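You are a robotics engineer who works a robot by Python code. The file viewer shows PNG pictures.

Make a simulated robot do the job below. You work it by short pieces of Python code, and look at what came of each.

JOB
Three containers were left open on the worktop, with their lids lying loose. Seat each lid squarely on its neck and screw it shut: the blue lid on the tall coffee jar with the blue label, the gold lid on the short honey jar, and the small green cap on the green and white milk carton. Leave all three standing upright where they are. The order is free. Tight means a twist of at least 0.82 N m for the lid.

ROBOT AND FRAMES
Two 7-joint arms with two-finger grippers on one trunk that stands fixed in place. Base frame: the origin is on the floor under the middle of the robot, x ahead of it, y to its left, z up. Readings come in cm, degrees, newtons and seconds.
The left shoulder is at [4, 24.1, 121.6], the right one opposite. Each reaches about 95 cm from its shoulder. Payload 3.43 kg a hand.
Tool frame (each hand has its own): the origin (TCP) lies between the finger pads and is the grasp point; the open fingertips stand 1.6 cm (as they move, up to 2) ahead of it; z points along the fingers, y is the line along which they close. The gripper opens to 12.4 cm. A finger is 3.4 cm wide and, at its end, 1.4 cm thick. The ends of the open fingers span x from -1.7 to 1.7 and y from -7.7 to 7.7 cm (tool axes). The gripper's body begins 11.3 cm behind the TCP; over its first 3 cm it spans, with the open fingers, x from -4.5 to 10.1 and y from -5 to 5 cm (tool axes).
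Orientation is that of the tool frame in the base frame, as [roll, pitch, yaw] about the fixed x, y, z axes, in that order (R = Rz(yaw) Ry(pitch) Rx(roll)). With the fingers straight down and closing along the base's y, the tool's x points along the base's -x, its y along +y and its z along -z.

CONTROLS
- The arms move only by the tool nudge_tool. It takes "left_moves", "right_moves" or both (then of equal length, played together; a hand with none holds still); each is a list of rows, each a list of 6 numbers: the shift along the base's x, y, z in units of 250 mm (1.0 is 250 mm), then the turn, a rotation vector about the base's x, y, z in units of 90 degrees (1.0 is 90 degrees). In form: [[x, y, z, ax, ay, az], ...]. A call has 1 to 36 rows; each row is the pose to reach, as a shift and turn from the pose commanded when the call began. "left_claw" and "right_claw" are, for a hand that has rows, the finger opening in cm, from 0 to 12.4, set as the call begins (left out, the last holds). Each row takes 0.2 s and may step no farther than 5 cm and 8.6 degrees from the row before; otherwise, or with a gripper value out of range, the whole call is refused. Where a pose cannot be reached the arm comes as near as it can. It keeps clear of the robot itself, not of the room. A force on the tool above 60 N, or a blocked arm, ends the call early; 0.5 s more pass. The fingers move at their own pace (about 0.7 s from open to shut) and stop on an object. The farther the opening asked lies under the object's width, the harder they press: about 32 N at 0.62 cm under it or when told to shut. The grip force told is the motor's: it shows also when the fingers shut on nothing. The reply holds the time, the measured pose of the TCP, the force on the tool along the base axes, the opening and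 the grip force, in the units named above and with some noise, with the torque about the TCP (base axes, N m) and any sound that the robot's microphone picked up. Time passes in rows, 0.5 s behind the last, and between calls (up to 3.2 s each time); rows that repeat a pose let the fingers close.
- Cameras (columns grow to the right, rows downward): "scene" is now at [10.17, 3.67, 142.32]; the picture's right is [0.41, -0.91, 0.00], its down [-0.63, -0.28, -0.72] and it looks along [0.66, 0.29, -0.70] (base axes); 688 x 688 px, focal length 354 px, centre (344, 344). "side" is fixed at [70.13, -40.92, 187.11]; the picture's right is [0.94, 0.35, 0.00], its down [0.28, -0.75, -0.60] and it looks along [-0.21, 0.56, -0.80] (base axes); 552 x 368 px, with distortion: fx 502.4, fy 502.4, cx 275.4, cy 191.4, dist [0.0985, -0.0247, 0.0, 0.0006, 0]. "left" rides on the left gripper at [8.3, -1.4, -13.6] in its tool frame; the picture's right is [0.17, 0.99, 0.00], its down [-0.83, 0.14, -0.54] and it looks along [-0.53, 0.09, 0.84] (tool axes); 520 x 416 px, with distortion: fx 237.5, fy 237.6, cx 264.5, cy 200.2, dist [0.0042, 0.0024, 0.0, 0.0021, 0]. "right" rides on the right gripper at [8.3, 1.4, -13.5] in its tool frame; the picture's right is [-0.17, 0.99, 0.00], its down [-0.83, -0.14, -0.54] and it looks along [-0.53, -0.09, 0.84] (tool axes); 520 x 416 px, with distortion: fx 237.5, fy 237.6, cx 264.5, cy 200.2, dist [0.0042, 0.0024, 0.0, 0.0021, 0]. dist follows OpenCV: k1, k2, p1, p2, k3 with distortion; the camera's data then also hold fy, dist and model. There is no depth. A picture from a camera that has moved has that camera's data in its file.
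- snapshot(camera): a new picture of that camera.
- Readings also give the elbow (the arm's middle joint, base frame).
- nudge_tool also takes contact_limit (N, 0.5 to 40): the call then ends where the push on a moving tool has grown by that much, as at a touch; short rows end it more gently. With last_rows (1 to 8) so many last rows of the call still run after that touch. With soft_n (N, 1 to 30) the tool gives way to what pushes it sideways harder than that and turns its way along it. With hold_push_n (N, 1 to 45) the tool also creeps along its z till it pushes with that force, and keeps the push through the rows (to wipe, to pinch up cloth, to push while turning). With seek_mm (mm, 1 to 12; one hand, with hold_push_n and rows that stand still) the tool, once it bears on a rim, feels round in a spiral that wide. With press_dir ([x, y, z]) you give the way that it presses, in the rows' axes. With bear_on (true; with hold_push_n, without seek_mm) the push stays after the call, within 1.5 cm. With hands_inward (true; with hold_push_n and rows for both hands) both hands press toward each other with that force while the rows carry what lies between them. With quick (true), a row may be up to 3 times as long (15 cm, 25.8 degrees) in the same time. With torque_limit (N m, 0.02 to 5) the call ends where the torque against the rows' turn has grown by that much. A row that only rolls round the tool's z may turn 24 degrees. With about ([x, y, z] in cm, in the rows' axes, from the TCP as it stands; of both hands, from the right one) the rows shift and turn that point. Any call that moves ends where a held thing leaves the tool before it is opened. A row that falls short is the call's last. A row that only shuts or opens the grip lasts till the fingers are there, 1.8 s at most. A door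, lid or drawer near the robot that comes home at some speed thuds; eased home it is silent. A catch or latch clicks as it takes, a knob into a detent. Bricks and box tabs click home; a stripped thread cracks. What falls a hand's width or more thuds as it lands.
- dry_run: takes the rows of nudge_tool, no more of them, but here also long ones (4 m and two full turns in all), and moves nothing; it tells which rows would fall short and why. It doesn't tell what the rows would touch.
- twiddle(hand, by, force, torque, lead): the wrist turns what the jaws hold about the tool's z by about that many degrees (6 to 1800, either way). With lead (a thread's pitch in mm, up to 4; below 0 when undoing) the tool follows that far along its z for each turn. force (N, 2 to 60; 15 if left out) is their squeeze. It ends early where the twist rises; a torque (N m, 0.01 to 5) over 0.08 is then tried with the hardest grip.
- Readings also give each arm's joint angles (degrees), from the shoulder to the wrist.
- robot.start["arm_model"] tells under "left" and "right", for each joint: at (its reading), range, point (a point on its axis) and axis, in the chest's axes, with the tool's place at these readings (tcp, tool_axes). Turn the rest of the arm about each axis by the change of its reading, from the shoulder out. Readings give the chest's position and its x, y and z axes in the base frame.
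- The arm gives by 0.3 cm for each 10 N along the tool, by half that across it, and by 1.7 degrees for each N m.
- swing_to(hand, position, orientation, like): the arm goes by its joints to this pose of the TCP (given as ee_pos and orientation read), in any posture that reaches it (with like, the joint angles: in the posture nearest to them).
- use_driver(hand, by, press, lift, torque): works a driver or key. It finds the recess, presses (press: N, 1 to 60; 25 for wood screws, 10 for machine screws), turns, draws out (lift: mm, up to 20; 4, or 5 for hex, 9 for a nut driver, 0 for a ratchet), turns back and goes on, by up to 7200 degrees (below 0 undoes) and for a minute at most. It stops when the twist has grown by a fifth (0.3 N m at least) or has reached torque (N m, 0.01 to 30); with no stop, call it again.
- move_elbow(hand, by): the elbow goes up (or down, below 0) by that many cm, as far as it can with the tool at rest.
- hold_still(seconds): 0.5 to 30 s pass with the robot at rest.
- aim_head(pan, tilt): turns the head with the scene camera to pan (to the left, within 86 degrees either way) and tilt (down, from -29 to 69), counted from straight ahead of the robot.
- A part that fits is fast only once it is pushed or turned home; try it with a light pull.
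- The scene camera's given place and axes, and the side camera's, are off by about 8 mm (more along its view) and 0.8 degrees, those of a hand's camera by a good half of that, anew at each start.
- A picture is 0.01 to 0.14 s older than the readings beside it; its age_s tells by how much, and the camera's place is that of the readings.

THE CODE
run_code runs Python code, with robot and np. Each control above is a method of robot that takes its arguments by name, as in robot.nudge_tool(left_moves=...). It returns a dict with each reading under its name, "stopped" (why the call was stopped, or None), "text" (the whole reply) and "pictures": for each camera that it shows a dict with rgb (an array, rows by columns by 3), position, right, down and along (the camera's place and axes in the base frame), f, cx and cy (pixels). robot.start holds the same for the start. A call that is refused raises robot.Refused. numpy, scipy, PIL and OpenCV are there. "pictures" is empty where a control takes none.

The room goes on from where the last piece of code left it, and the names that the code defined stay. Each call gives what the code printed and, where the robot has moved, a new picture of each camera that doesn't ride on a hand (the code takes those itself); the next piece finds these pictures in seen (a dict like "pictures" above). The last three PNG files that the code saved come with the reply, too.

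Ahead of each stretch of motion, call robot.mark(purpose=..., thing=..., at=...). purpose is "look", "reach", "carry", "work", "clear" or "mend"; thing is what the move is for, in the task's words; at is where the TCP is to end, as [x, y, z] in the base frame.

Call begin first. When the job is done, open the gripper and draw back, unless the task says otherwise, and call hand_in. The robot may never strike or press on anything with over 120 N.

Request:
begin()

```text
The code runs in /workdir/runs/start0.
time: 0.0
left_ee_pos: [29.86, 16.42, 133.09]
left_orientation: [179.9, 0.0, -169.5]
left_contact_force: [-0.1, 0.5, 0.2]
left_wrist_torque: [0.0, 0.0, 0.04]
left_width: 12.39
left_grip_force: 0.1
left_joint angles: [130.4, 40.2, -72.3, 110.5, -105.2, 152.6, -146.6]
left_elbow: [26.3, 45.39, 141.81]
right_ee_pos: [32.67, -9.38, 130.76]
right_orientation: [179.8, 0.0, -169.6]
right_contact_force: [0.7, 0.6, 1.1]
right_wrist_torque: [0.0, 0.0, 0.0]
right_width: 12.43
right_grip_force: 0.1
right_joint angles: [133.8, 31.6, -82.8, 107.1, -92.4, 132.3, -154.5]
right_elbow: [27.12, -40.48, 144.84]
chest position: [-0.09, -0.02, 121.61]
chest axes: [[1.0, 0.0, 0.0], [0.0, 1.0, 0.0], [0.0, 0.0, 1.0]]
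head pan, tilt: [24.2, 44.1]
at 0 s; pictures: scene, side
```

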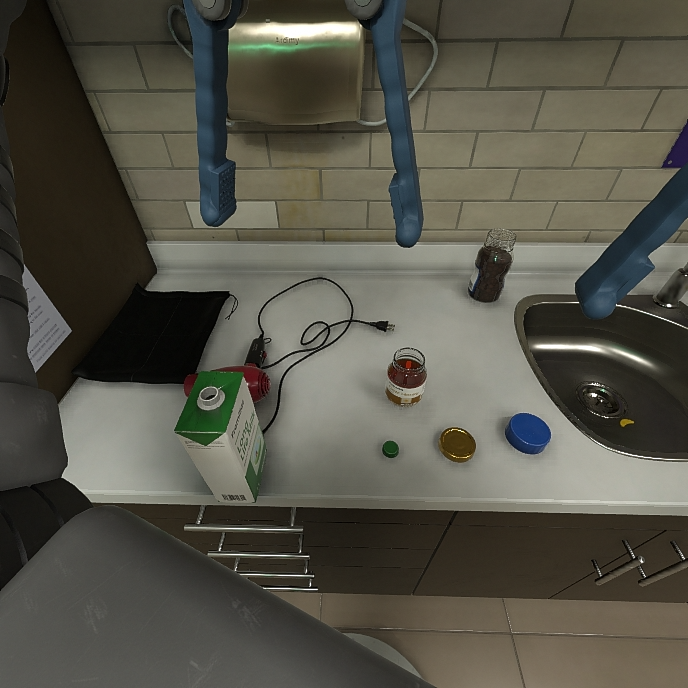

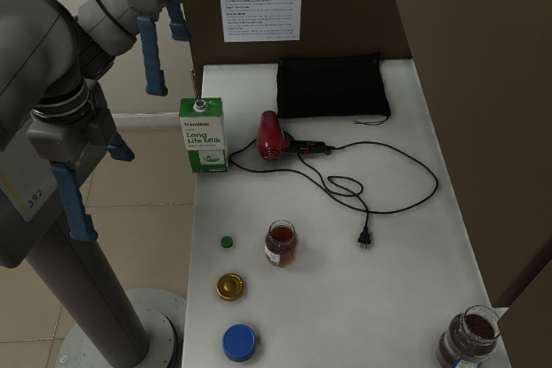

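```python
import cv2, json
from PIL import Image
print(robot.start.keys())
print(robot.start['text'])
print(robot.start['arm_model'])
for k,p in robot.start['pictures'].items():
    print(k,{a:b for a,b in p.items() if a!='rgb'}, p['rgb'].shape)
S={}
for c in ['scene','side','left','right']:
    r=robot.snapshot(camera=c)
    S[c]=r['pictures'][c]
    print(c,{a:b for a,b in S[c].items() if a!='rgb'})
def crop(p,x0,y0,x1,y1,s,fn=None):
    im=Image.fromarray(p['rgb']).crop((x0,y0,x1,y1)).resize(((x1-x0)*s,(y1-y0)*s),Image.BICUBIC)
    if fn: im.save(fn)
    return im
crop(S['left'],0,0,520,416,2,'l.png');crop(S['right'],0,0,520,416,2,'r.png');crop(S['side'],0,0,552,368,2,'s.png')
```

```text
dict_keys(['stopped', 'text', 'time', 'left_ee_pos', 'left_orientation', 'left_contact_force', 'left_wrist_torque', 'left_width', 'left_grip_force', 'left_joint angles', 'left_elbow', 'right_ee_pos', 'right_orientation', 'right_contact_force', 'right_wrist_torque', 'right_width', 'right_grip_force', 'right_joint angles', 'right_elbow', 'chest position', 'chest axes', 'head pan, tilt', 'pictures', 'arm_model'])
time: 0.0
left_ee_pos: [29.86, 16.42, 133.09]
left_orientation: [179.9, 0.0, -169.5]
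left_contact_force: [-0.1, 0.5, 0.2]
left_wrist_torque: [0.0, 0.0, 0.04]
left_width: 12.39
left_grip_force: 0.1
left_joint angles: [130.4, 40.2, -72.3, 110.5, -105.2, 152.6, -146.6]
left_elbow: [26.3, 45.39, 141.81]
right_ee_pos: [32.67, -9.38, 130.76]
right_orientation: [179.8, 0.0, -169.6]
right_contact_force: [0.7, 0.6, 1.1]
right_wrist_torque: [0.0, 0.0, 0.0]
right_width: 12.43
right_grip_force: 0.1
right_joint angles: [133.8, 31.6, -82.8, 107.1, -92.4, 132.3, -154.5]
right_elbow: [27.12, -40.48, 144.84]
chest position: [-0.09, -0.02, 121.61]
chest axes: [[1.0, 0.0, 0.0], [0.0, 1.0, 0.0], [0.0, 0.0, 1.0]]
head pan, tilt: [24.2, 44.1]
{'left': {'at': [130.37, 40.18, -72.31, 110.53, -105.16, 152.56, -146.63], 'range': [[-66.0, 170.0], [-23.0, 147.0], [-147.0, 147.0], [2.0, 144.0], [-164.0, 164.0], [-164.0, 164.0], [-172.0, 172.0]], 'point': [[4.0, 16.83, 0.0], [4.0, 24.12, 0.0], [10.4, 31.21, 5.44], [26.17, 45.48, 20.09], [28.7, 36.9, 26.66], [29.83, 16.36, 36.07], [29.83, 16.36, 30.57]], 'axis': [[0.0, -1.0, 0.0], [-0.6477, 0.0, 0.7619], [-0.5821, -0.6452, -0.4949], [0.7664, -0.2322, -0.5989], [-0.05, 0.908, -0.4161], [0.3366, 0.7983, 0.4994], [0.0002, 0.0008, 1.0]], 'slides': [False, False, False, False, False, False, False], 'tcp': [29.83, 16.34, 11.57], 'tool_axes': [[-0.9832, -0.1824, 0.0004], [-0.1824, 0.9832, -0.0008], [-0.0002, -0.0008, -1.0]]}, 'right': {'at': [133.77, 31.61, -82.84, 107.11, -92.44, 132.26, -154.54], 'range': [[-66.0, 170.0], [-23.0, 147.0], [-147.0, 147.0], [2.0, 144.0], [-164.0, 164.0], [-164.0, 164.0], [-172.0, 172.0]], 'point': [[4.0, -16.84, 0.0], [4.0, -24.13, 0.0], [10.76, -29.88, 6.47], [27.43, -40.68, 22.98], [30.55, -31.23, 27.89], [32.71, -9.47, 33.69], [32.71, -9.46, 28.19]], 'axis': [[0.0, -1.0, 0.0], [0.6918, 0.0, -0.7221], [0.615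, -0.5242, 0.5891], [-0.7335, -0.1061, 0.6713], [0.0957, 0.9618, 0.2566], [-0.5072, 0.7034, -0.498], [-0.0006, 0.0026, -1.0]], 'slides': [False, False, False, False, False, False, False], 'tcp': [32.7, -9.41, 9.19], 'tool_axes': [[-0.9837, -0.1799, 0.0001], [-0.18, 0.9837, 0.0027], [-0.0006, 0.0026, -1.0]]}}
scene {'position': array([ 10.17,   3.67, 142.32]), 'right': array([ 0.4093, -0.9124,  0.    ]), 'down': array([-0.6349, -0.2849, -0.7181]), 'along': array([ 0.6552,  0.294 , -0.6959]), 'f': 354.3, 'cx': 344.0, 'cy': 344.0, 'age_s': 0.052} (688, 688, 3)
right {'position': array([ 24.08,  -9.6 , 144.36]), 'right': array([-0.0157,  0.9999,  0.0039]), 'down': array([0.8431, 0.0111, 0.5378]), 'along': array([ 0.5376,  0.0117, -0.8431]), 'f': 237.5, 'cx': 264.5, 'cy': 200.2, 'fy': 237.6, 'dist': array([0.0042, 0.0024, 0.    , 0.0021, 0.    ]), 'model': 'radial', 'age_s': 0.02} (416, 520, 3)
left {'position': array([ 21.9 ,  13.42, 146.79]), 'right': array([-0.3424,  0.9395, -0.0018]), 'down': array([0.7919, 0.2896, 0.5376]), 'along': array([ 0.5057,  0.1827, -0.8431]), 'f': 237.5, 'cx': 264.5, 'cy': 200.2, 'fy': 237.6, 'dist': array([0.0042, 0.0024, 0.    , 0.0021, 0.    ]), 'model': 'radial', 'age_s': 0.044} (416, 520, 3)
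side {'position': array([ 70.13, -40.92, 187.11]), 'right': array([0.9366, 0.3503, 0.    ]), 'down': array([ 0.2801, -0.749 , -0.6005]), 'along': array([-0.2103,  0.5624, -0.7996]), 'f': 502.4, 'cx': 275.4, 'cy': 191.4, 'fy': 502.4, 'dist': array([ 0.0985, -0.0247,  0.    ,  0.0006,  0.    ]), 'model': 'radial', 'age_s': 0.087} (368, 552, 3)
scene {'position': array([ 10.17,   3.67, 142.32]), 'right': array([ 0.4093, -0.9124,  0.    ]), 'down': array([-0.6349, -0.2849, -0.7181]), 'along': array([ 0.6552,  0.294 , -0.6959]), 'f': 354.3, 'cx': 344.0, 'cy': 344.0, 'age_s': 0.052}
side {'position': array([ 70.13, -40.92, 187.11]), 'right': array([0.9366, 0.3503, 0.    ]), 'down': array([ 0.2801, -0.749 , -0.6005]), 'along': array([-0.2103,  0.5624, -0.7996]), 'f': 502.4, 'cx': 275.4, 'cy': 191.4, 'fy': 502.4, 'dist': array([ 0.0985, -0.0247,  0.    ,  0.0006,  0.    ]), 'model': 'radial', 'age_s': 0.087}
left {'position': array([ 21.9 ,  13.42, 146.79]), 'right': array([-0.3424,  0.9395, -0.0018]), 'down': array([0.7919, 0.2896, 0.5376]), 'along': array([ 0.5057,  0.1827, -0.8431]), 'f': 237.5, 'cx': 264.5, 'cy': 200.2, 'fy': 237.6, 'dist': array([0.0042, 0.0024, 0.    , 0.0021, 0.    ]), 'model': 'radial', 'age_s': 0.044}
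right {'position': array([ 24.08,  -9.6 , 144.36]), 'right': array([-0.0157,  0.9999,  0.0039]), 'down': array([0.8431, 0.0111, 0.5378]), 'along': array([ 0.5376,  0.0117, -0.8431]), 'f': 237.5, 'cx': 264.5, 'cy': 200.2, 'fy': 237.6, 'dist': array([0.0042, 0.0024, 0.    , 0.0021, 0.    ]), 'model': 'radial', 'age_s': 0.02}
at 0 s; pictures: l.png, r.png, s.png
```

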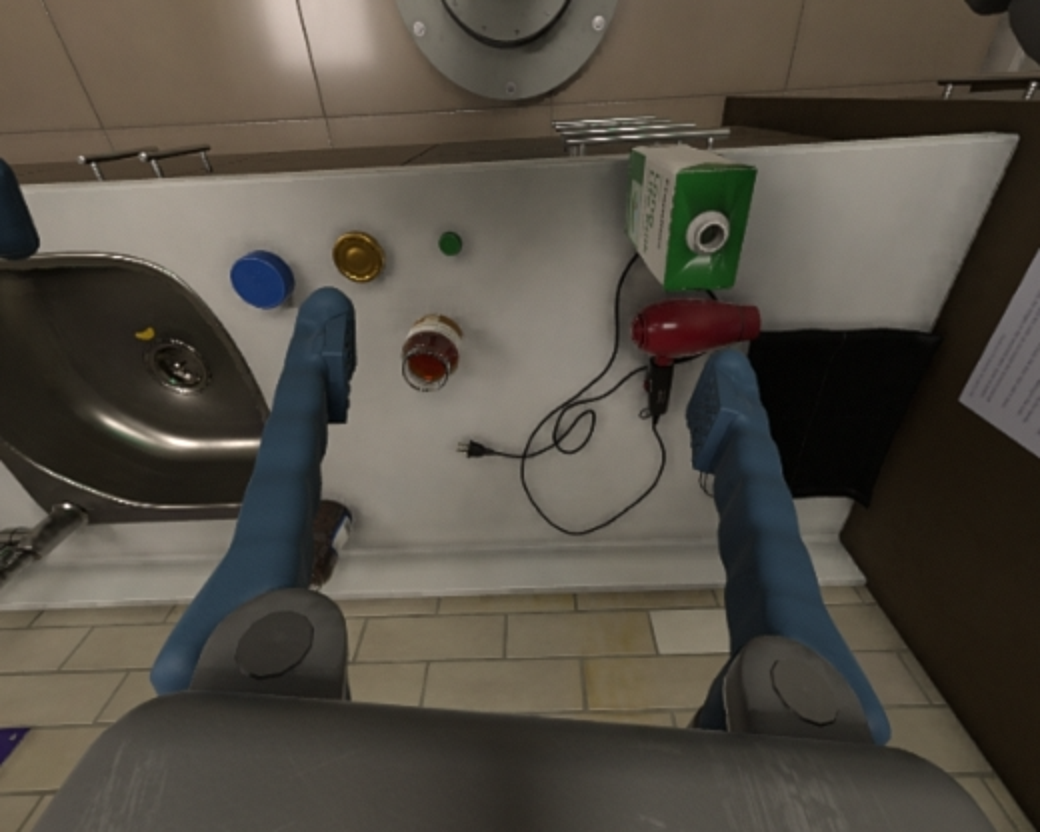

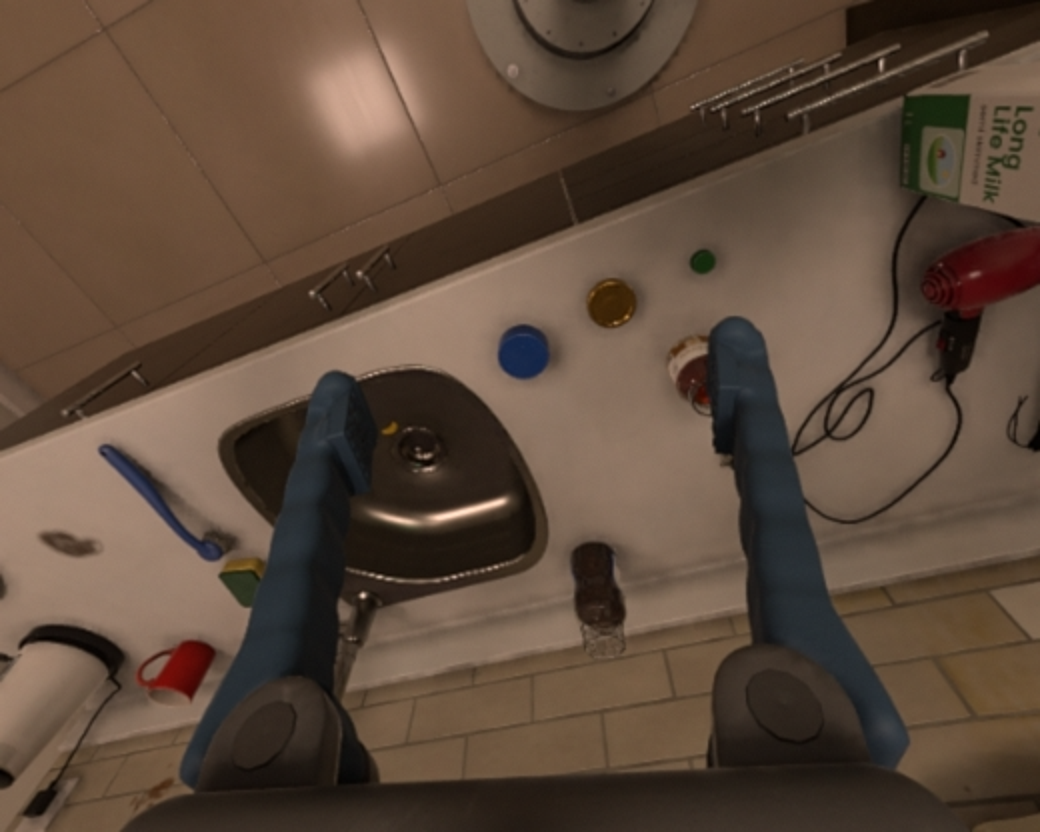

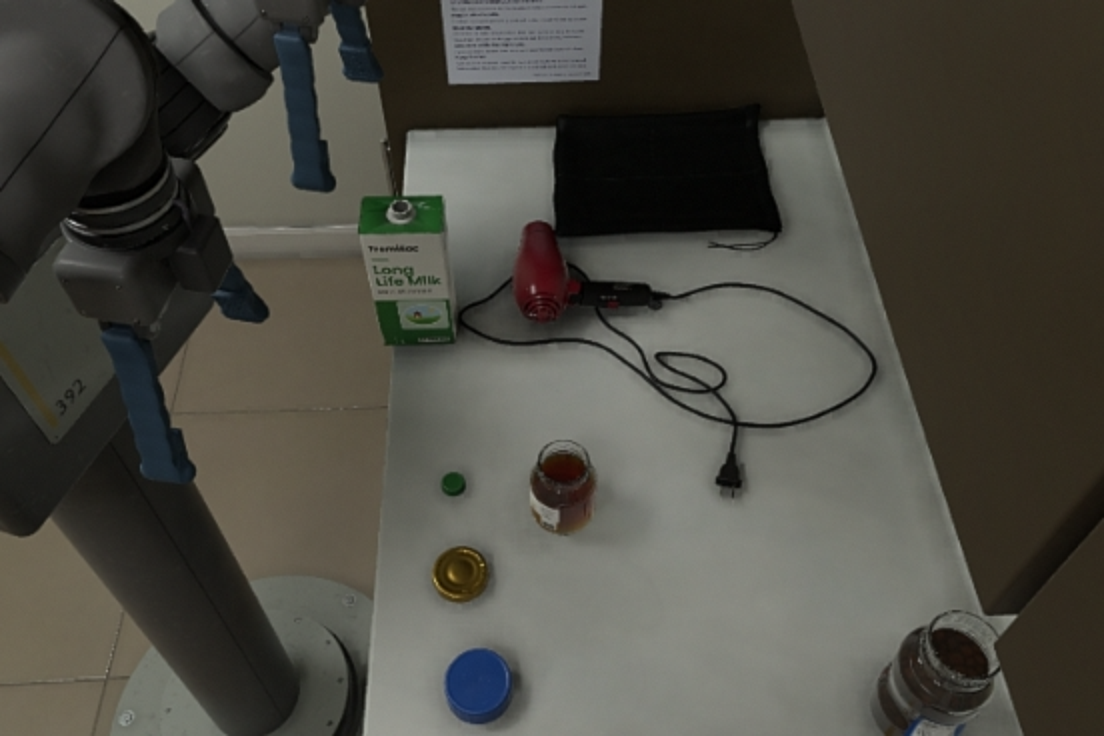

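```python
from PIL import ImageDraw
def gcrop(p,x0,y0,x1,y1,s,fn=None,step=10,gain=1.0):
    a=np.clip(p['rgb'].astype(float)*gain,0,255).astype(np.uint8)
    im=Image.fromarray(a).crop((x0,y0,x1,y1)).resize(((x1-x0)*s,(y1-y0)*s),Image.BICUBIC)
    d=ImageDraw.Draw(im)
    for x in range((x0//step+1)*step,x1,step):
        X=(x-x0+.5)*s; d.line([(X,0),(X,6)],fill=(255,255,0)); d.text((X-8,8),str(x),fill=(255,255,0))
    for y in range((y0//step+1)*step,y1,step):
        Y=(y-y0+.5)*s; d.line([(0,Y),(6,Y)],fill=(255,255,0)); d.text((8,Y-5),str(y),fill=(255,255,0))
    if fn: im.save(fn)
    return im
def avgsnap(c,n=6):
    ps=[robot.snapshot(camera=c)['pictures'][c] for _ in range(n)]
    p=dict(ps[-1]); p['rgb']=np.round(np.mean([q['rgb'].astype(float) for q in ps],0)).astype(np.uint8)
    for k in ['position','right','down','along']: p[k]=np.mean([q[k] for q in ps],0)
    return p
for c in S: S[c]=avgsnap(c)
gcrop(S['scene'],365,335,565,475,6,'a.png');gcrop(S['scene'],160,350,300,510,6,'b.png');gcrop(S['scene'],440,210,560,320,8,'c.png')
```

```text
at 0 s; pictures: a.png, b.png, c.png
```

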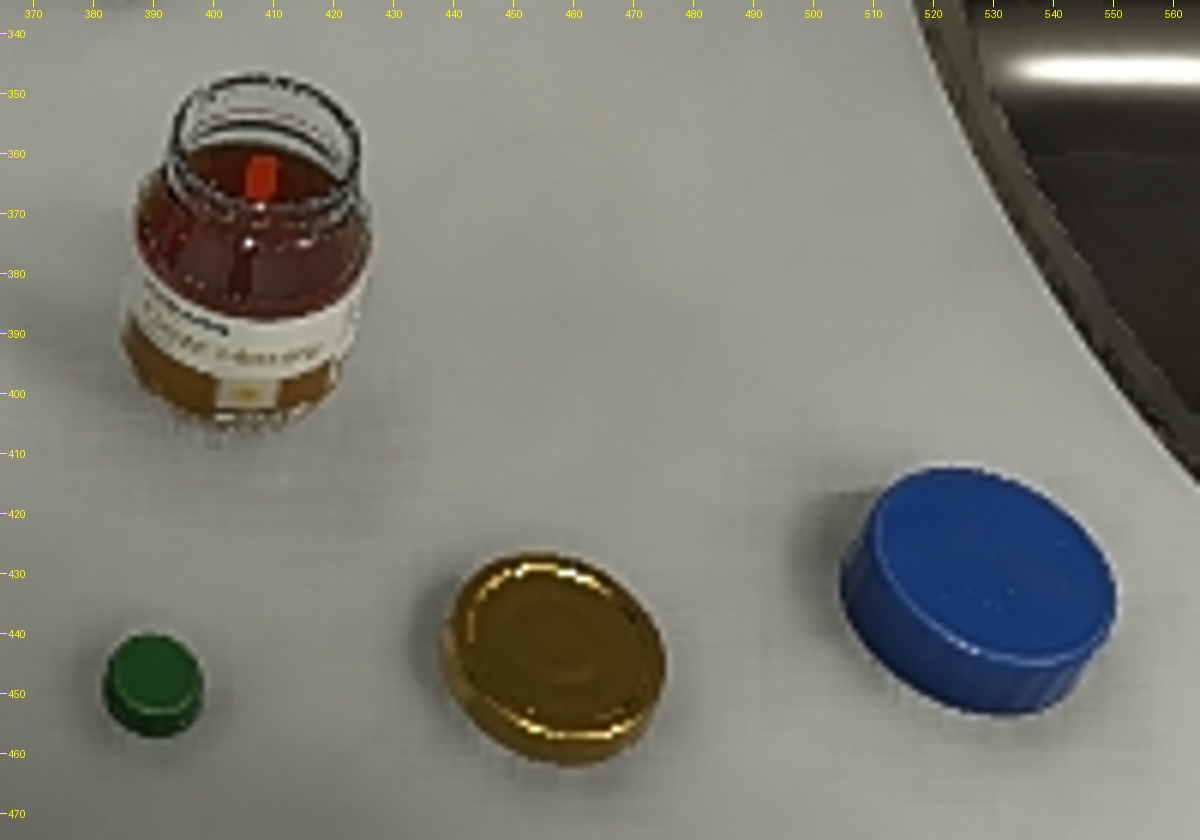

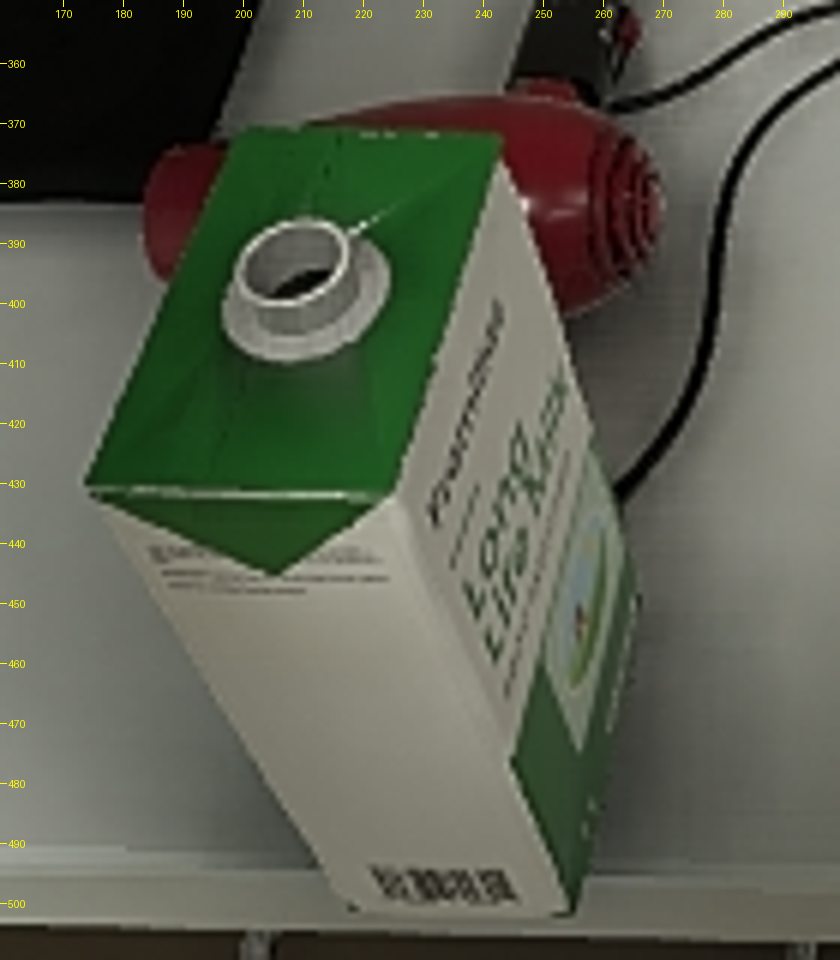

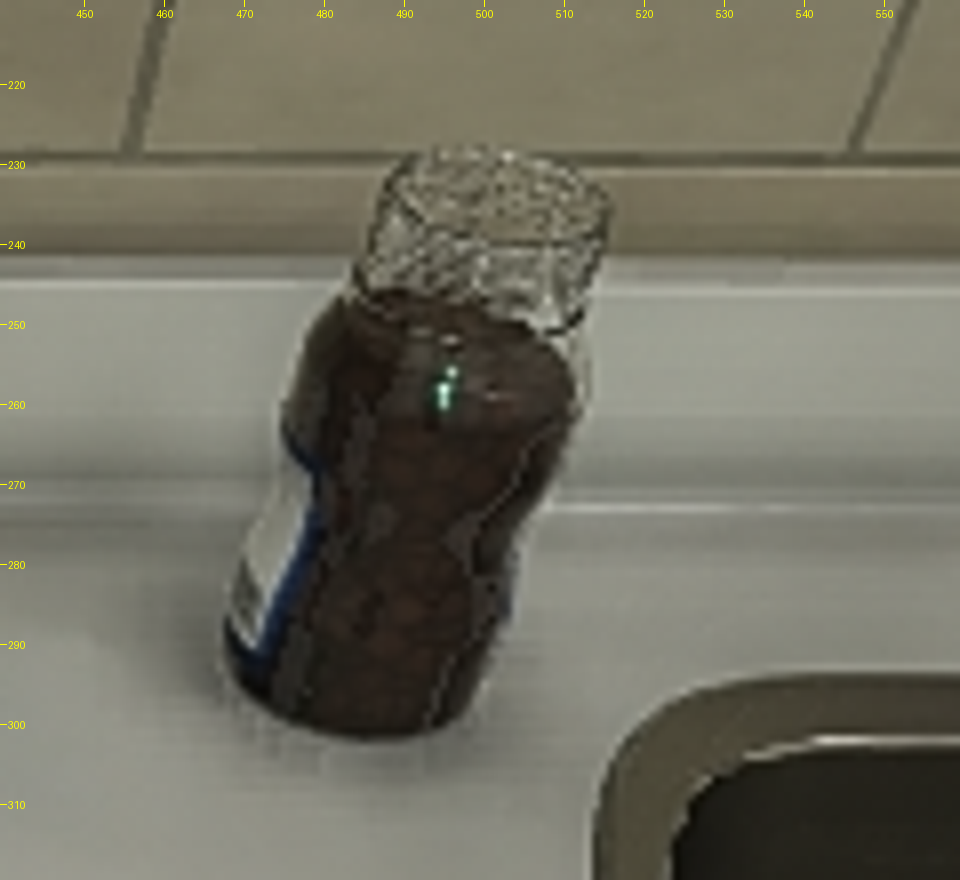

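```python
gcrop(S['side'],200,210,320,368,7,'a.png');gcrop(S['side'],165,85,255,185,9,'b.png');gcrop(S['side'],420,290,520,368,9,'c.png')
```

```text
at 0 s; pictures: a.png, b.png, c.png
```

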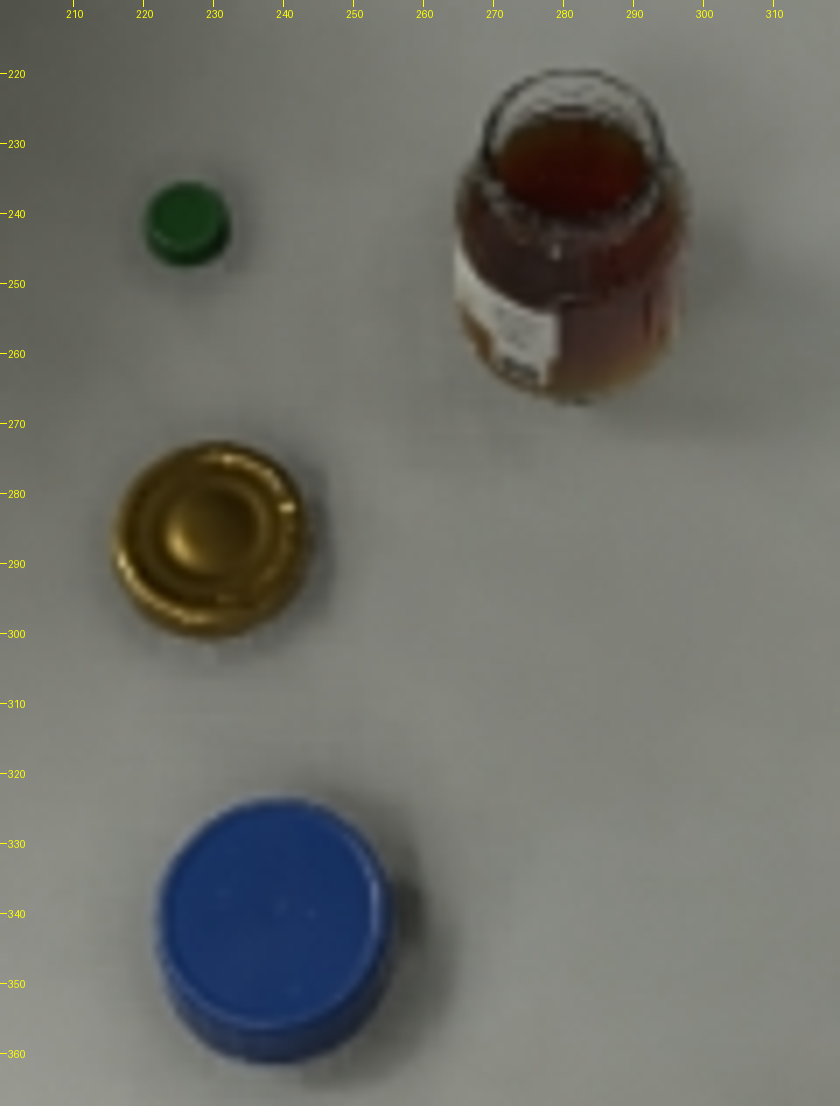

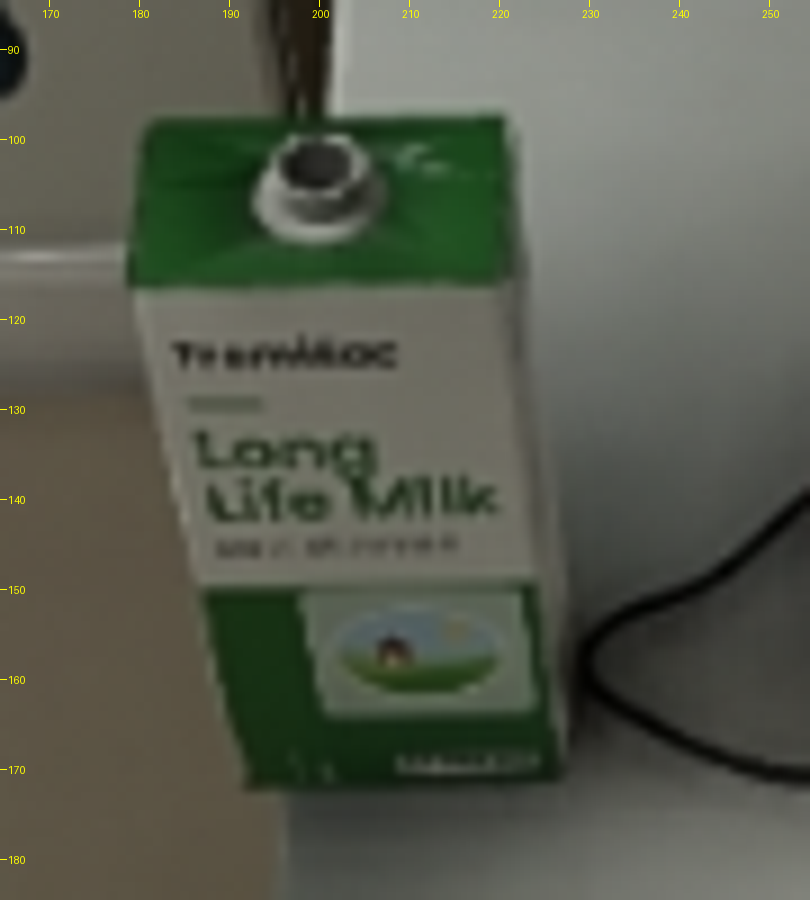

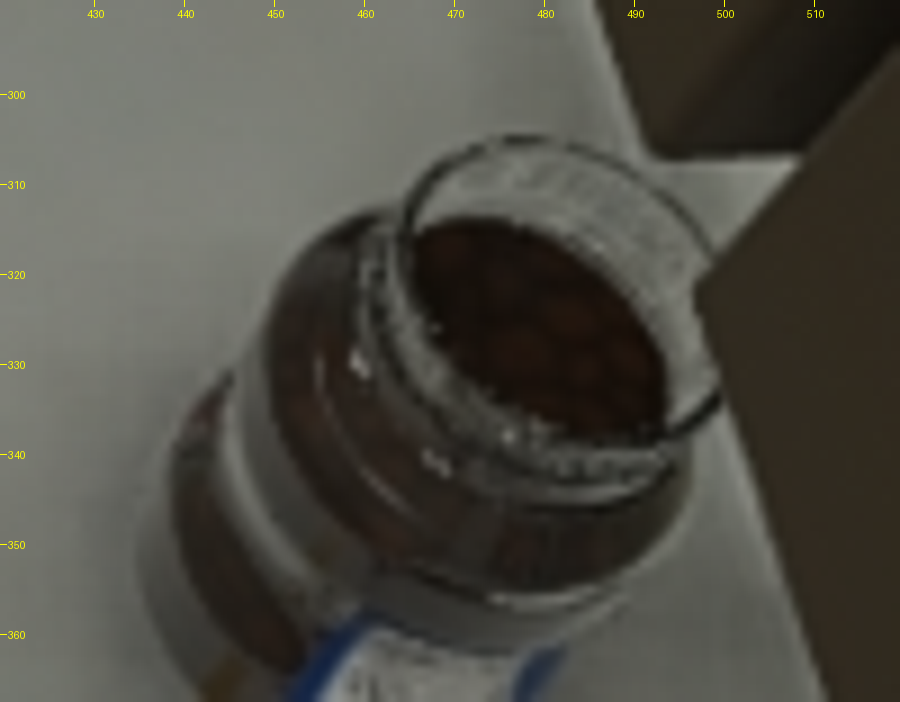

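```python
gcrop(S['left'],105,105,245,205,8,'a.png',gain=1.5);gcrop(S['left'],300,60,390,155,9,'b.png',gain=1.5);gcrop(S['right'],240,115,370,340,5,'c.png',gain=1.8)
```

```text
at 0 s; pictures: a.png, b.png, c.png
```

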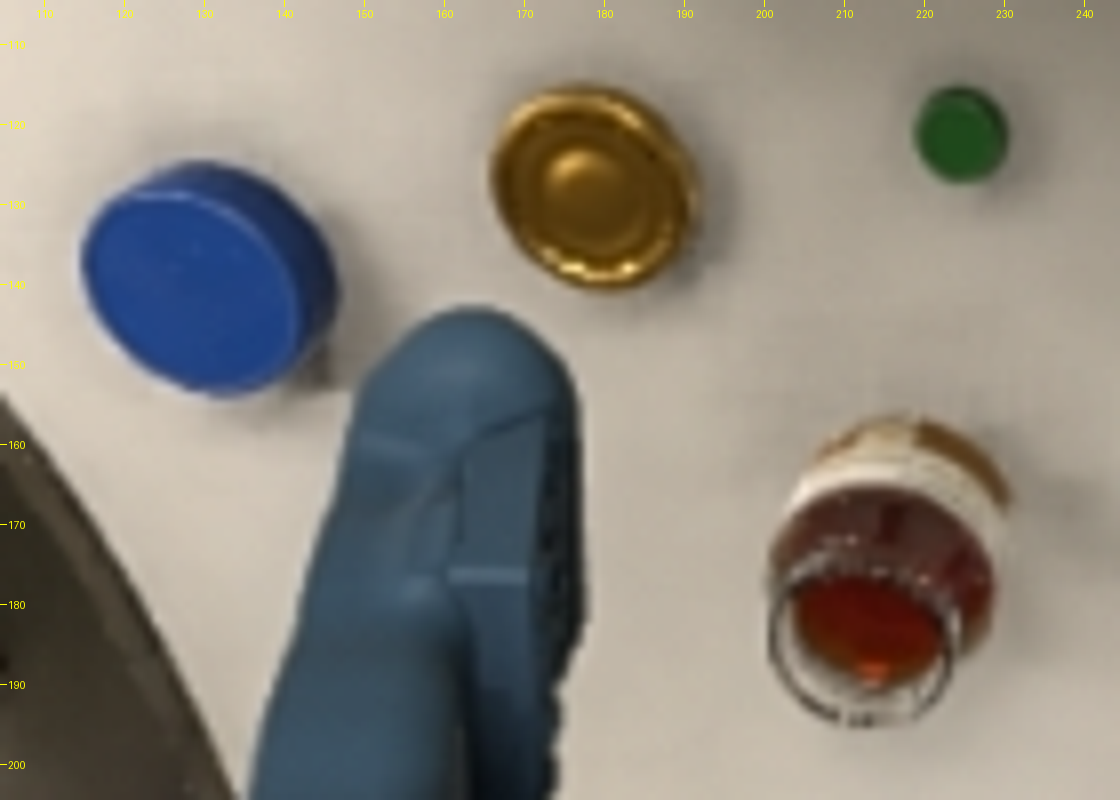

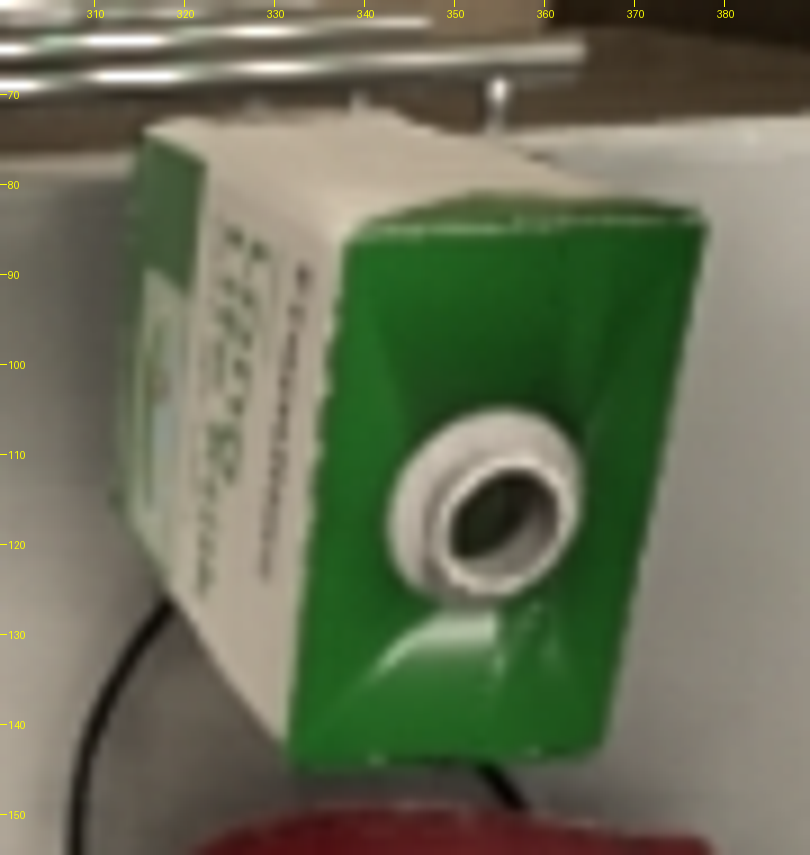

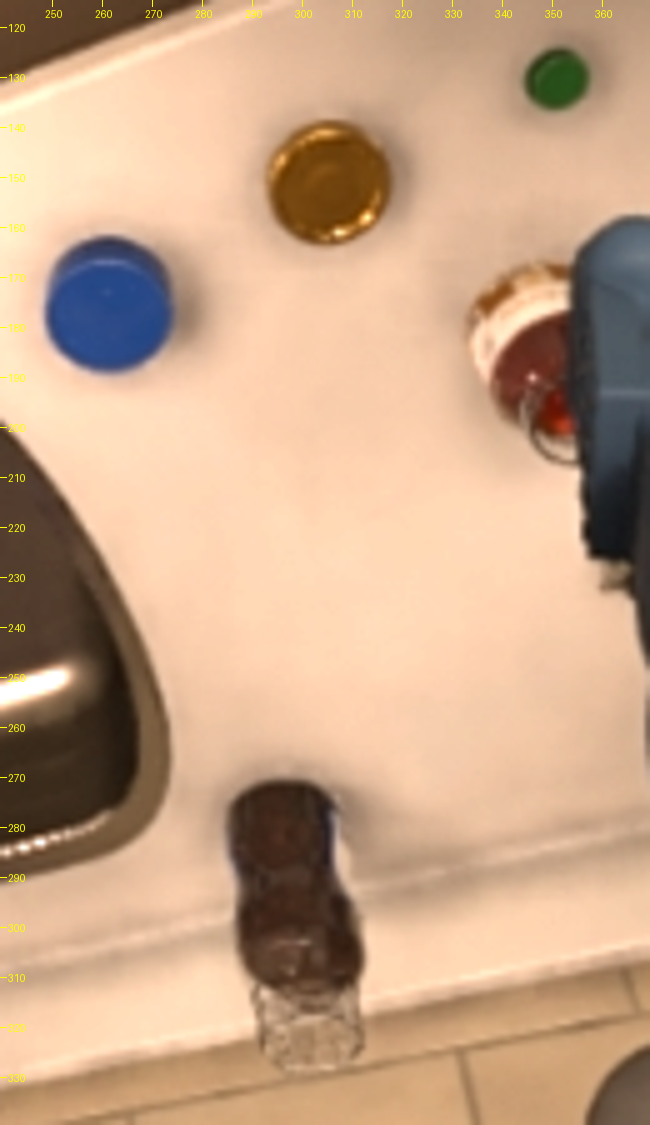

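```python
from scipy.optimize import least_squares
from scipy.spatial.transform import Rotation as Rot
def camR(p): return np.array([p['right'],p['down'],p['along']])
def proj(p,X):
    X=np.atleast_2d(X); c=(X-p['position'])@camR(p).T
    x=c[:,0]/c[:,2];y=c[:,1]/c[:,2]
    if 'dist' in p:
        k1,k2,p1,p2,k3=p['dist'];r2=x*x+y*y;f=1+k1*r2+k2*r2**2+k3*r2**3
        x,y=x*f+2*p1*x*y+p2*(r2+2*x*x),y*f+p1*(r2+2*y*y)+2*p2*x*y
    return np.c_[p['f']*x+p['cx'],p.get('fy',p['f'])*y+p['cy']]
def ray(p,uv):
    K=np.array([[p['f'],0,p['cx']],[0,p.get('fy',p['f']),p['cy']],[0,0,1]])
    n=cv2.undistortPoints(np.array([[uv]],float),K,np.array(p.get('dist',np.zeros(5)),float))[0,0]
    d=np.array([n[0],n[1],1])@camR(p);return d/np.linalg.norm(d)
def onz(p,uv,z):
    d=ray(p,uv);return p['position']+d*(z-p['position'][2])/d[2]
def adj(p,v):
    q=dict(p);R=camR(p)
    q['position']=p['position']+v[:3]@R
    R2=Rot.from_rotvec(np.radians(v[3:6])).as_matrix()@R
    q['right'],q['down'],q['along']=R2
    return q
def tri(obs):
    A=np.zeros((3,3));b=np.zeros(3)
    for p,uv in obs:
        d=ray(p,uv);M=np.eye(3)-np.outer(d,d);A+=M;b+=M@p['position']
    return np.linalg.solve(A,b)
P={'green':{'scene':(390.2,446.8),'side':(226.1,240.5),'left':(224.5,121.9),'right':(351.5,130.9)},
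'gold':{'scene':(457.2,442.3),'side':(229.6,285.6),'left':(178.2,128.8),'right':(305.3,151.9)},
'blue':{'scene':(530.3,428.7),'side':(238.4,339.8),'left':(128.4,141.3),'right':(261.3,177.7)},
'honey':{'scene':(409,358.2),'side':(281.5,229.9),'left':(212.3,184.9)},
'coffee':{'scene':(502,234.1),'side':(483.1,322.1),'right':(301.7,323.1)},
'spout':{'scene':(208.3,392.8),'side':(199.9,102.8),'left':(355.4,118.6)},
'cNR':{'scene':(225,432.3),'side':(178.7,116.5),'left':(337.8,85.7)},
'cFR':{'scene':(243.3,372),'side':(221.7,115.8),'left':(331.4,145)},
'cFL':{'scene':(200,370.7),'side':(220.9,97.5),'left':(366.4,143.6)},
'cNL':{'scene':(173.5,431),'side':(180.8,97.8),'left':(378.4,83.4)},
'cbNR':{'scene':(255.3,502.2),'side':(191.9,172.3),'left':(315.4,73.9),'right':(452,47.5)},
}
CN=['scene','side','left','right']
sig={'scene':[.5,.5,.8,.6,.6,.6],'side':[.5,.5,.8,.6,.6,.6],'left':[.3,.3,.4,.35,.35,.35],'right':[.3,.3,.4,.35,.35,.35]}
V={c:(c,S[c]) for c in CN}
def BA(P,V,pr=True):
    names=list(P)
    X0=np.array([tri([(V[c][1],uv) for c,uv in P[n].items()]) for n in names])
    def res(x):
        cv={c:x[6*i:6*i+6] for i,c in enumerate(CN)}
        X=x[24:].reshape(-1,3);r=[]
        vs={k:adj(p,cv[c]) for k,(c,p) in V.items()}
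        for n,Xi in zip(names,X):
            for c,uv in P[n].items(): r+=list((proj(vs[c],Xi)[0]-uv)/0.5)
        for c in CN: r+=list(cv[c]/sig[c])
        return r
    s=least_squares(res,np.r_[np.zeros(24),X0.ravel()],loss='soft_l1',f_scale=2)
    cv={c:s.x[6*i:6*i+6] for i,c in enumerate(CN)}
    X=dict(zip(names,s.x[24:].reshape(-1,3)))
    sd=np.sqrt(np.diag(np.linalg.inv(s.jac.T@s.jac)))[24:].reshape(-1,3)
    if pr:
        for c in CN: print(c,cv[c].round(2))
        for n,x0,d in zip(names,X0,sd): print(n,x0.round(2),X[n].round(2),d.round(2),{c:(proj(adj(V[c][1],cv[V[c][0]]),X[n])[0]-uv).round(1).tolist() for c,uv in P[n].items()})
    return cv,X
cv,X=BA(P,V)
C={c:adj(S[c],cv[c]) for c in CN}
```

```text
scene [-0.82 -0.03 -1.11  0.11  0.32 -0.41]
side [-0.18  0.25  0.64  0.17  0.01 -0.25]
left [-0.03  0.33  0.09  0.33 -0.08 -0.1 ]
right [-0.21 -0.09  0.1   0.02  0.24  0.99]
green [39.11  9.52 91.74] [39.25  9.77 90.49] [0.36 0.33 0.71] {'scene': [0.2, 0.3], 'side': [0.1, -0.1], 'left': [-0.0, 0.1], 'right': [0.3, 0.2]}
gold [44.23 -0.1  91.67] [ 4.44e+01 -6.00e-02  9.07e+01] [0.39 0.32 0.69] {'scene': [0.3, 0.1], 'side': [0.1, -0.1], 'left': [0.2, -0.1], 'right': [0.2, 0.1]}
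blue [ 50.66 -10.28  92.75] [ 50.84 -10.39  92.09] [0.42 0.34 0.66] {'scene': [-0.1, -0.1], 'side': [0.1, -0.1], 'left': [0.0, -0.2], 'right': [-0.3, 0.1]}
honey [51.38 11.07 99.54] [51.57 11.38 99.04] [0.42 0.33 0.6 ] {'scene': [-0.2, 0.0], 'side': [-0.4, 0.3], 'left': [0.0, 0.6]}
coffee [ 90.36   2.23 105.9 ] [ 90.26   2.36 105.48] [0.77 0.39 0.63] {'scene': [0.0, -0.0], 'side': [0.0, 0.0], 'right': [0.1, -0.1]}
spout [ 26.21  28.61 110.91] [ 26.13  29.53 110.02] [0.31 0.44 0.56] {'scene': [0.1, 0.1], 'side': [0.0, -0.1], 'left': [0.1, -0.0]}
cNR [ 23.21  24.19 110.01] [ 23.07  25.11 108.88] [0.3  0.39 0.56] {'scene': [0.0, -0.1], 'side': [0.1, 0.1], 'left': [0.0, -0.2]}
cFR [ 31.4   27.97 109.31] [ 31.42  28.74 108.57] [0.32 0.42 0.56] {'scene': [-0.1, 0.1], 'side': [-0.3, 0.2], 'left': [0.0, 0.3]}
cFL [ 29.16  32.87 109.65] [ 29.14  33.8  108.89] [0.33 0.49 0.57] {'scene': [-0.2, 0.1], 'side': [0.2, -0.3], 'left': [-0.4, -0.1]}
cNL [ 21.1   29.33 110.07] [ 20.87  30.45 108.91] [0.31 0.46 0.59] {'scene': [-0.0, -0.0], 'side': [-0.1, 0.1], 'left': [-0.0, 0.0]}
cbNR [23.41 24.41 91.74] [23.11 25.4  89.5 ] [0.34 0.45 0.82] {'scene': [-0.1, -0.3], 'side': [0.1, -0.1], 'left': [0.1, -0.2], 'right': [-0.3, -0.3]}
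at 0 s; pictures: none, as the robot has not moved
```

```python
np.set_printoptions(suppress=True,precision=2,linewidth=160)
ZT=89.6
for n,c,uv in [('edge1','scene',(100,503)),('edge2','scene',(680,514)),('edgeS1','side',(203,65)),('edgeS2','side',(182,366)),('leftback','side',(412,60)),('leftback','scene',(157,272)),('back','scene',(600,274)),('leftfrontL','left',(508,68)),('sinkL','scene',(515,320)),('sinkL2','scene',(560,410)),('plug','scene',(390,327)),('cord','scene',(280,400)),('cord2','scene',(352,310)),('coffee_front','scene',(485,302)),('honey_front','scene',(404,406))]:
    print(n,onz(C[c],uv,ZT))
print('dryer',tri([(C['scene'],(267,384)),(C['side'],(271,156)),(C['left'],(318,165))]), tri([(C['scene'],(184,384)),(C['side'],(269,112)),(C['left'],(379,161))]))
print('handdryer corner', [C['scene']['position']+ray(C['scene'],uv)*t for uv in [(360,122),(228,122)] for t in [80]])
AM=robot.start['arm_model'];CH=np.array([0,0,121.6])
def fk(h,q,full=False):
    m=AM[h];R=np.eye(3);t=np.zeros(3);pts=[];axs=[]
    for i in range(7):
        p=np.array(m['point'][i]);a=np.array(m['axis'][i]);a=a/np.linalg.norm(a)
        pts.append(R@p+t+CH);axs.append(R@a)
        Ri=Rot.from_rotvec(a*np.radians(q[i]-m['at'][i])).as_matrix()
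        t=R@(p-Ri@p)+t;R=R@Ri
    tcp=R@np.array(m['tcp'])+t+CH;Rt=R@np.array(m['tool_axes']).T
    return (tcp,Rt,np.array(pts),np.array(axs)) if full else (tcp,Rt)
for e in [2,10,20,30,130,144]:
    q=list(AM['left']['at']);q[3]=e
    _,_,pts,_=fk('left',q,True);print(e,np.linalg.norm(pts[5]-pts[1]))
for h in ['left','right']:
    print(fk(h,[0]*7,True))
```

```text
edge1 [13.55 46.48 89.6 ]
edge2 [ 46.47 -31.64  89.6 ]
edgeS1 [ 8.54 62.98 89.6 ]
edgeS2 [ 42.27 -17.82  89.6 ]
leftback [65.49 85.89 89.6 ]
leftback [64.52 86.01 89.6 ]
back [111.29 -25.03  89.6 ]
leftfrontL [ 8.71 62.66 89.6 ]
sinkL [82.24 -5.99 89.6 ]
sinkL2 [ 59.15 -15.74  89.6 ]
plug [68.4  19.68 89.6 ]
cord [40.68 31.84 89.6 ]
cord2 [70.61 30.04 89.6 ]
coffee_front [86.47  1.35 89.6 ]
honey_front [48.67 10.27 89.6 ]
dryer [40.72 34.16 93.12] [34.8  48.06 92.95]
handdryer corner [array([ 81.65,  33.37, 126.28]), array([ 69.12,  54.54, 127.1 ])]
2 69.99830449280377
10 70.1783235534676
20 69.92369654887851
30 69.13813596249692
130 35.325433571199675
144 27.717044091786423
(array([ 4.01, 24.11, 27.2 ]), array([[-1., -0.,  0.],
       [-0.,  1., -0.],
       [-0., -0., -1.]]), array([[  4.  ,  16.83, 121.6 ],
       [  4.  ,  24.12, 121.6 ],
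       [  4.  ,  24.12, 110.61],
       [  7.12,  24.12,  84.97],
       [  4.  ,  24.12,  74.32],
       [  4.  ,  24.12,  51.7 ],
       [  4.  ,  24.11,  46.2 ]]), array([[ 0.  , -1.  ,  0.  ],
       [ 1.  ,  0.  , -0.  ],
       [-0.  ,  0.  ,  1.  ],
       [ 0.  , -1.  ,  0.  ],
       [-0.  ,  0.  ,  1.  ],
       [-0.  , -0.87,  0.5 ],
       [-0.  ,  0.  ,  1.  ]]))
(array([  3.99, -24.14,  27.21]), array([[-1., -0., -0.],
       [-0.,  1., -0.],
       [ 0.,  0., -1.]]), array([[  4.  , -16.84, 121.6 ],
       [  4.  , -24.13, 121.6 ],
       [  4.  , -24.12, 110.62],
       [  7.12, -24.13,  84.98],
       [  3.99, -24.13,  74.33],
       [  3.99, -24.14,  51.71],
       [  3.99, -24.14,  46.21]]), array([[ 0.  , -1.  ,  0.  ],
       [-1.  ,  0.  , -0.  ],
       [-0.  , -0.  , -1.  ],
       [ 0.  , -1.  ,  0.  ],
       [-0.  , -0.  , -1.  ],
       [ 0.  , -0.87, -0.5 ],
       [-0.  , -0.  , -1.  ]]))
at 0 s; pictures: none, as the robot has not moved
```

```python
YAWC=22.7
nv=np.array([np.cos(np.radians(YAWC)),np.sin(np.radians(YAWC)),0]);lv=np.array([-nv[1],nv[0],0]);ez=np.array([0,0,1.])
def Rtool(yaw,pitch=90):
    # fingers point along yaw, pitched down; camera (tool x) on top; pitch 90: tool x along yaw
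    a=np.array([np.cos(np.radians(yaw)),np.sin(np.radians(yaw)),0]);p=np.radians(pitch)
    z=a*np.cos(p)-ez*np.sin(p);x=a*np.sin(p)+ez*np.cos(p)
    return np.c_[x,np.cross(z,x),z]
def ik(h,p,R,q0,w=0.002):
    rg=np.array(AM[h]['range']);q0=np.clip(q0,rg[:,0]+.01,rg[:,1]-.01)
    def f(q):
        t,Rt=fk(h,q);return np.r_[t-p,np.degrees(Rot.from_matrix(Rt@R.T).as_rotvec())*.5,(q-q0)*w]
    s=least_squares(f,q0,bounds=(rg[:,0],rg[:,1]));return s.x,np.linalg.norm(s.fun[:6])
def ikq(h,p,R,q0,i,val):
    rg=np.array(AM[h]['range']);q0=np.clip(q0,rg[:,0]+.01,rg[:,1]-.01)
    def f(q):
        t,Rt=fk(h,q);return np.r_[t-p,np.degrees(Rot.from_matrix(Rt@R.T).as_rotvec())*.5,(q[i]-val)*.05]
    s=least_squares(f,q0,bounds=(rg[:,0],rg[:,1]));return s.x,np.linalg.norm(s.fun[:6])
d=(X['cFR']-X['cNR']+X['cFL']-X['cNL'])/2;print('carton yaw',np.degrees(np.arctan2(d[1],d[0])),np.linalg.norm(d))
for pitch,z in [(15,100),(25,100),(35,99)]:
    q=np.array(AM['left']['at']);q[6]=-40
    for j1 in [160,150,130,110,90,60,30,0,-30]:
        q,e=ikq('left',np.array([26.1,29.5,z]),Rtool(-67,pitch),q,0,j1)
        el=fk('left',q,True)[2][3];print(pitch,q.round(),round(e,2),el,round(el@nv,1),round(el@lv,1))
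print(onz(C['left'],(363,49),0),onz(C['left'],(300,62),0))
def circ(c,r,n=60):
    t=np.linspace(0,2*np.pi,n);return np.c_[c[0]+r*np.cos(t),c[1]+r*np.sin(t),np.full(n,c[2])]
def over(p,box,s,curves,fn=None,gain=1.):
    im=gcrop(p,*box,s,gain=gain);d=ImageDraw.Draw(im)
    for cu in curves:
        uv=(proj(p,cu)-box[:2]+.5)*s
        for u in uv: d.ellipse([u[0]-1,u[1]-1,u[0]+1,u[1]+1],fill=(255,0,255))
    if fn: im.save(fn)
    return im
def at(c,z): return np.array([c[0],c[1],z])
cur=[circ(X['green'],1.35),circ(at(X['green'],ZT),1.35),circ(X['gold'],2.8),circ(at(X['gold'],ZT),2.8),circ(X['blue'],3.2),circ(at(X['blue'],ZT),3.2),circ(X['honey'],2.6),circ(at(X['honey'],ZT+.5),3.4),circ(at(X['honey'],96),3.4),circ(X['coffee'],3),circ(at(X['coffee'],ZT+.5),3.9),circ(at(X['coffee'],100.5),3.9)]
over(C['scene'],(365,335,565,475),6,cur,'a.png');over(C['scene'],(440,210,560,320),8,cur,'b.png');over(C['side'],(420,290,520,368),9,cur,'c.png',1.5)
```

```text
carton yaw 22.77705436122931 9.015375368899559
15 [ 136.  147. -132.  133.  -84.   93.  -97.] 0.26 [-14.96  46.    98.94] 4.0 48.2
15 [ 136.  147. -132.  133.  -83.   93.  -97.] 0.15 [-15.13  46.    99.09] 3.8 48.3
15 [ 130.  143. -132.  133.  -78.   86.  -99.] 0.0 [-16.1   47.84 101.99] 3.6 50.3
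15 [ 110.  131. -129.  133.  -57.   67. -108.] 0.0 [-15.97  53.53 112.23] 5.9 55.5
15 [  90.  122. -121.  133.  -39.   57. -122.] 0.0 [-13.19  56.57 119.99] 9.7 57.3
15 [  60.  116. -103.  133.  -16.   53. -143.] 0.0 [ -7.9   58.37 127.64] 15.2 56.9
15 [  30.  115.  -83.  133.    1.   55. -163.] 0.0 [ -2.09  58.57 132.89] 20.7 54.8
15 [  15.  117.  -73.  133.    8.   58. -172.] 0.24 [  1.41  58.2  135.14] 23.8 53.1
15 [  12.  117.  -70.  133.    9.   58. -172.] 0.66 [  2.14  58.11 135.49] 24.4 52.8
25 [ 141.  147. -129.  138.  -96.  102.  -89.] 0.23 [-12.81  46.1   97.4 ] 6.0 47.5
25 [ 141.  147. -129.  138.  -96.  101.  -89.] 0.11 [-13.05  46.1   97.57] 5.8 47.6
25 [ 130.  140. -128.  138.  -86.   87.  -89.] 0.0 [-15.17  49.37 102.99] 5.1 51.4
25 [ 110.  130. -123.  138.  -69.   68.  -94.] 0.0 [-15.69  53.84 112.63] 6.3 55.7
25 [  90.  124. -114.  138.  -53.   56. -104.] 0.0 [-13.84  56.24 120.34] 8.9 57.2
25 [  60.  119.  -96.  138.  -29.   46. -123.] 0.0 [ -9.31  57.6  128.89] 13.6 56.7
25 [  30.  120.  -78.  138.   -4.   45. -148.] 0.0 [ -3.27  57.35 135.53] 19.1 54.2
25 [   5.  125.  -63.  138.   15.   50. -172.] 0.06 [  3.79  55.77 140.29] 25.0 50.0
25 [   3.  125.  -62.  137.   16.   51. -172.] 0.41 [  4.42  55.64 140.52] 25.6 49.6
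35 [ 148.  147. -129.  141. -110.  113.  -86.] 0.16 [-9.96 46.09 95.64] 8.6 46.4
35 [ 147.  147. -129.  142. -110.  113.  -86.] 0.04 [-10.24  46.09  95.8 ] 8.3 46.5
35 [ 130.  136. -127.  142.  -94.   89.  -81.] 0.0 [-13.81  51.18 104.22] 7.0 52.5
35 [ 110.  128. -119.  142.  -80.   70.  -82.] 0.0 [-14.46  54.8  113.25] 7.8 56.1
35 [  90.  122. -109.  142.  -67.   56.  -87.] 0.0 [-13.13  56.63 120.58] 9.7 57.3
35 [  60.  120.  -91.  142.  -45.   42. -102.] 0.0 [ -9.36  57.49 129.28] 13.5 56.7
35 [  30.  122.  -72.  142.  -15.   35. -128.] 0.0 [ -3.63  56.74 136.74] 18.5 53.7
35 [   0.  131.  -57.  142.   21.   41. -169.] 0.0 [  5.69  53.59 143.51] 25.9 47.2
35 [  -4.  132.  -55.  141.   24.   42. -172.] 0.28 [  7.17  53.02 144.09] 27.1 46.2
[ 5.97 62.    0.  ] [22.34 33.68  0.  ]
at 0 s; pictures: a.png, b.png, c.png
```

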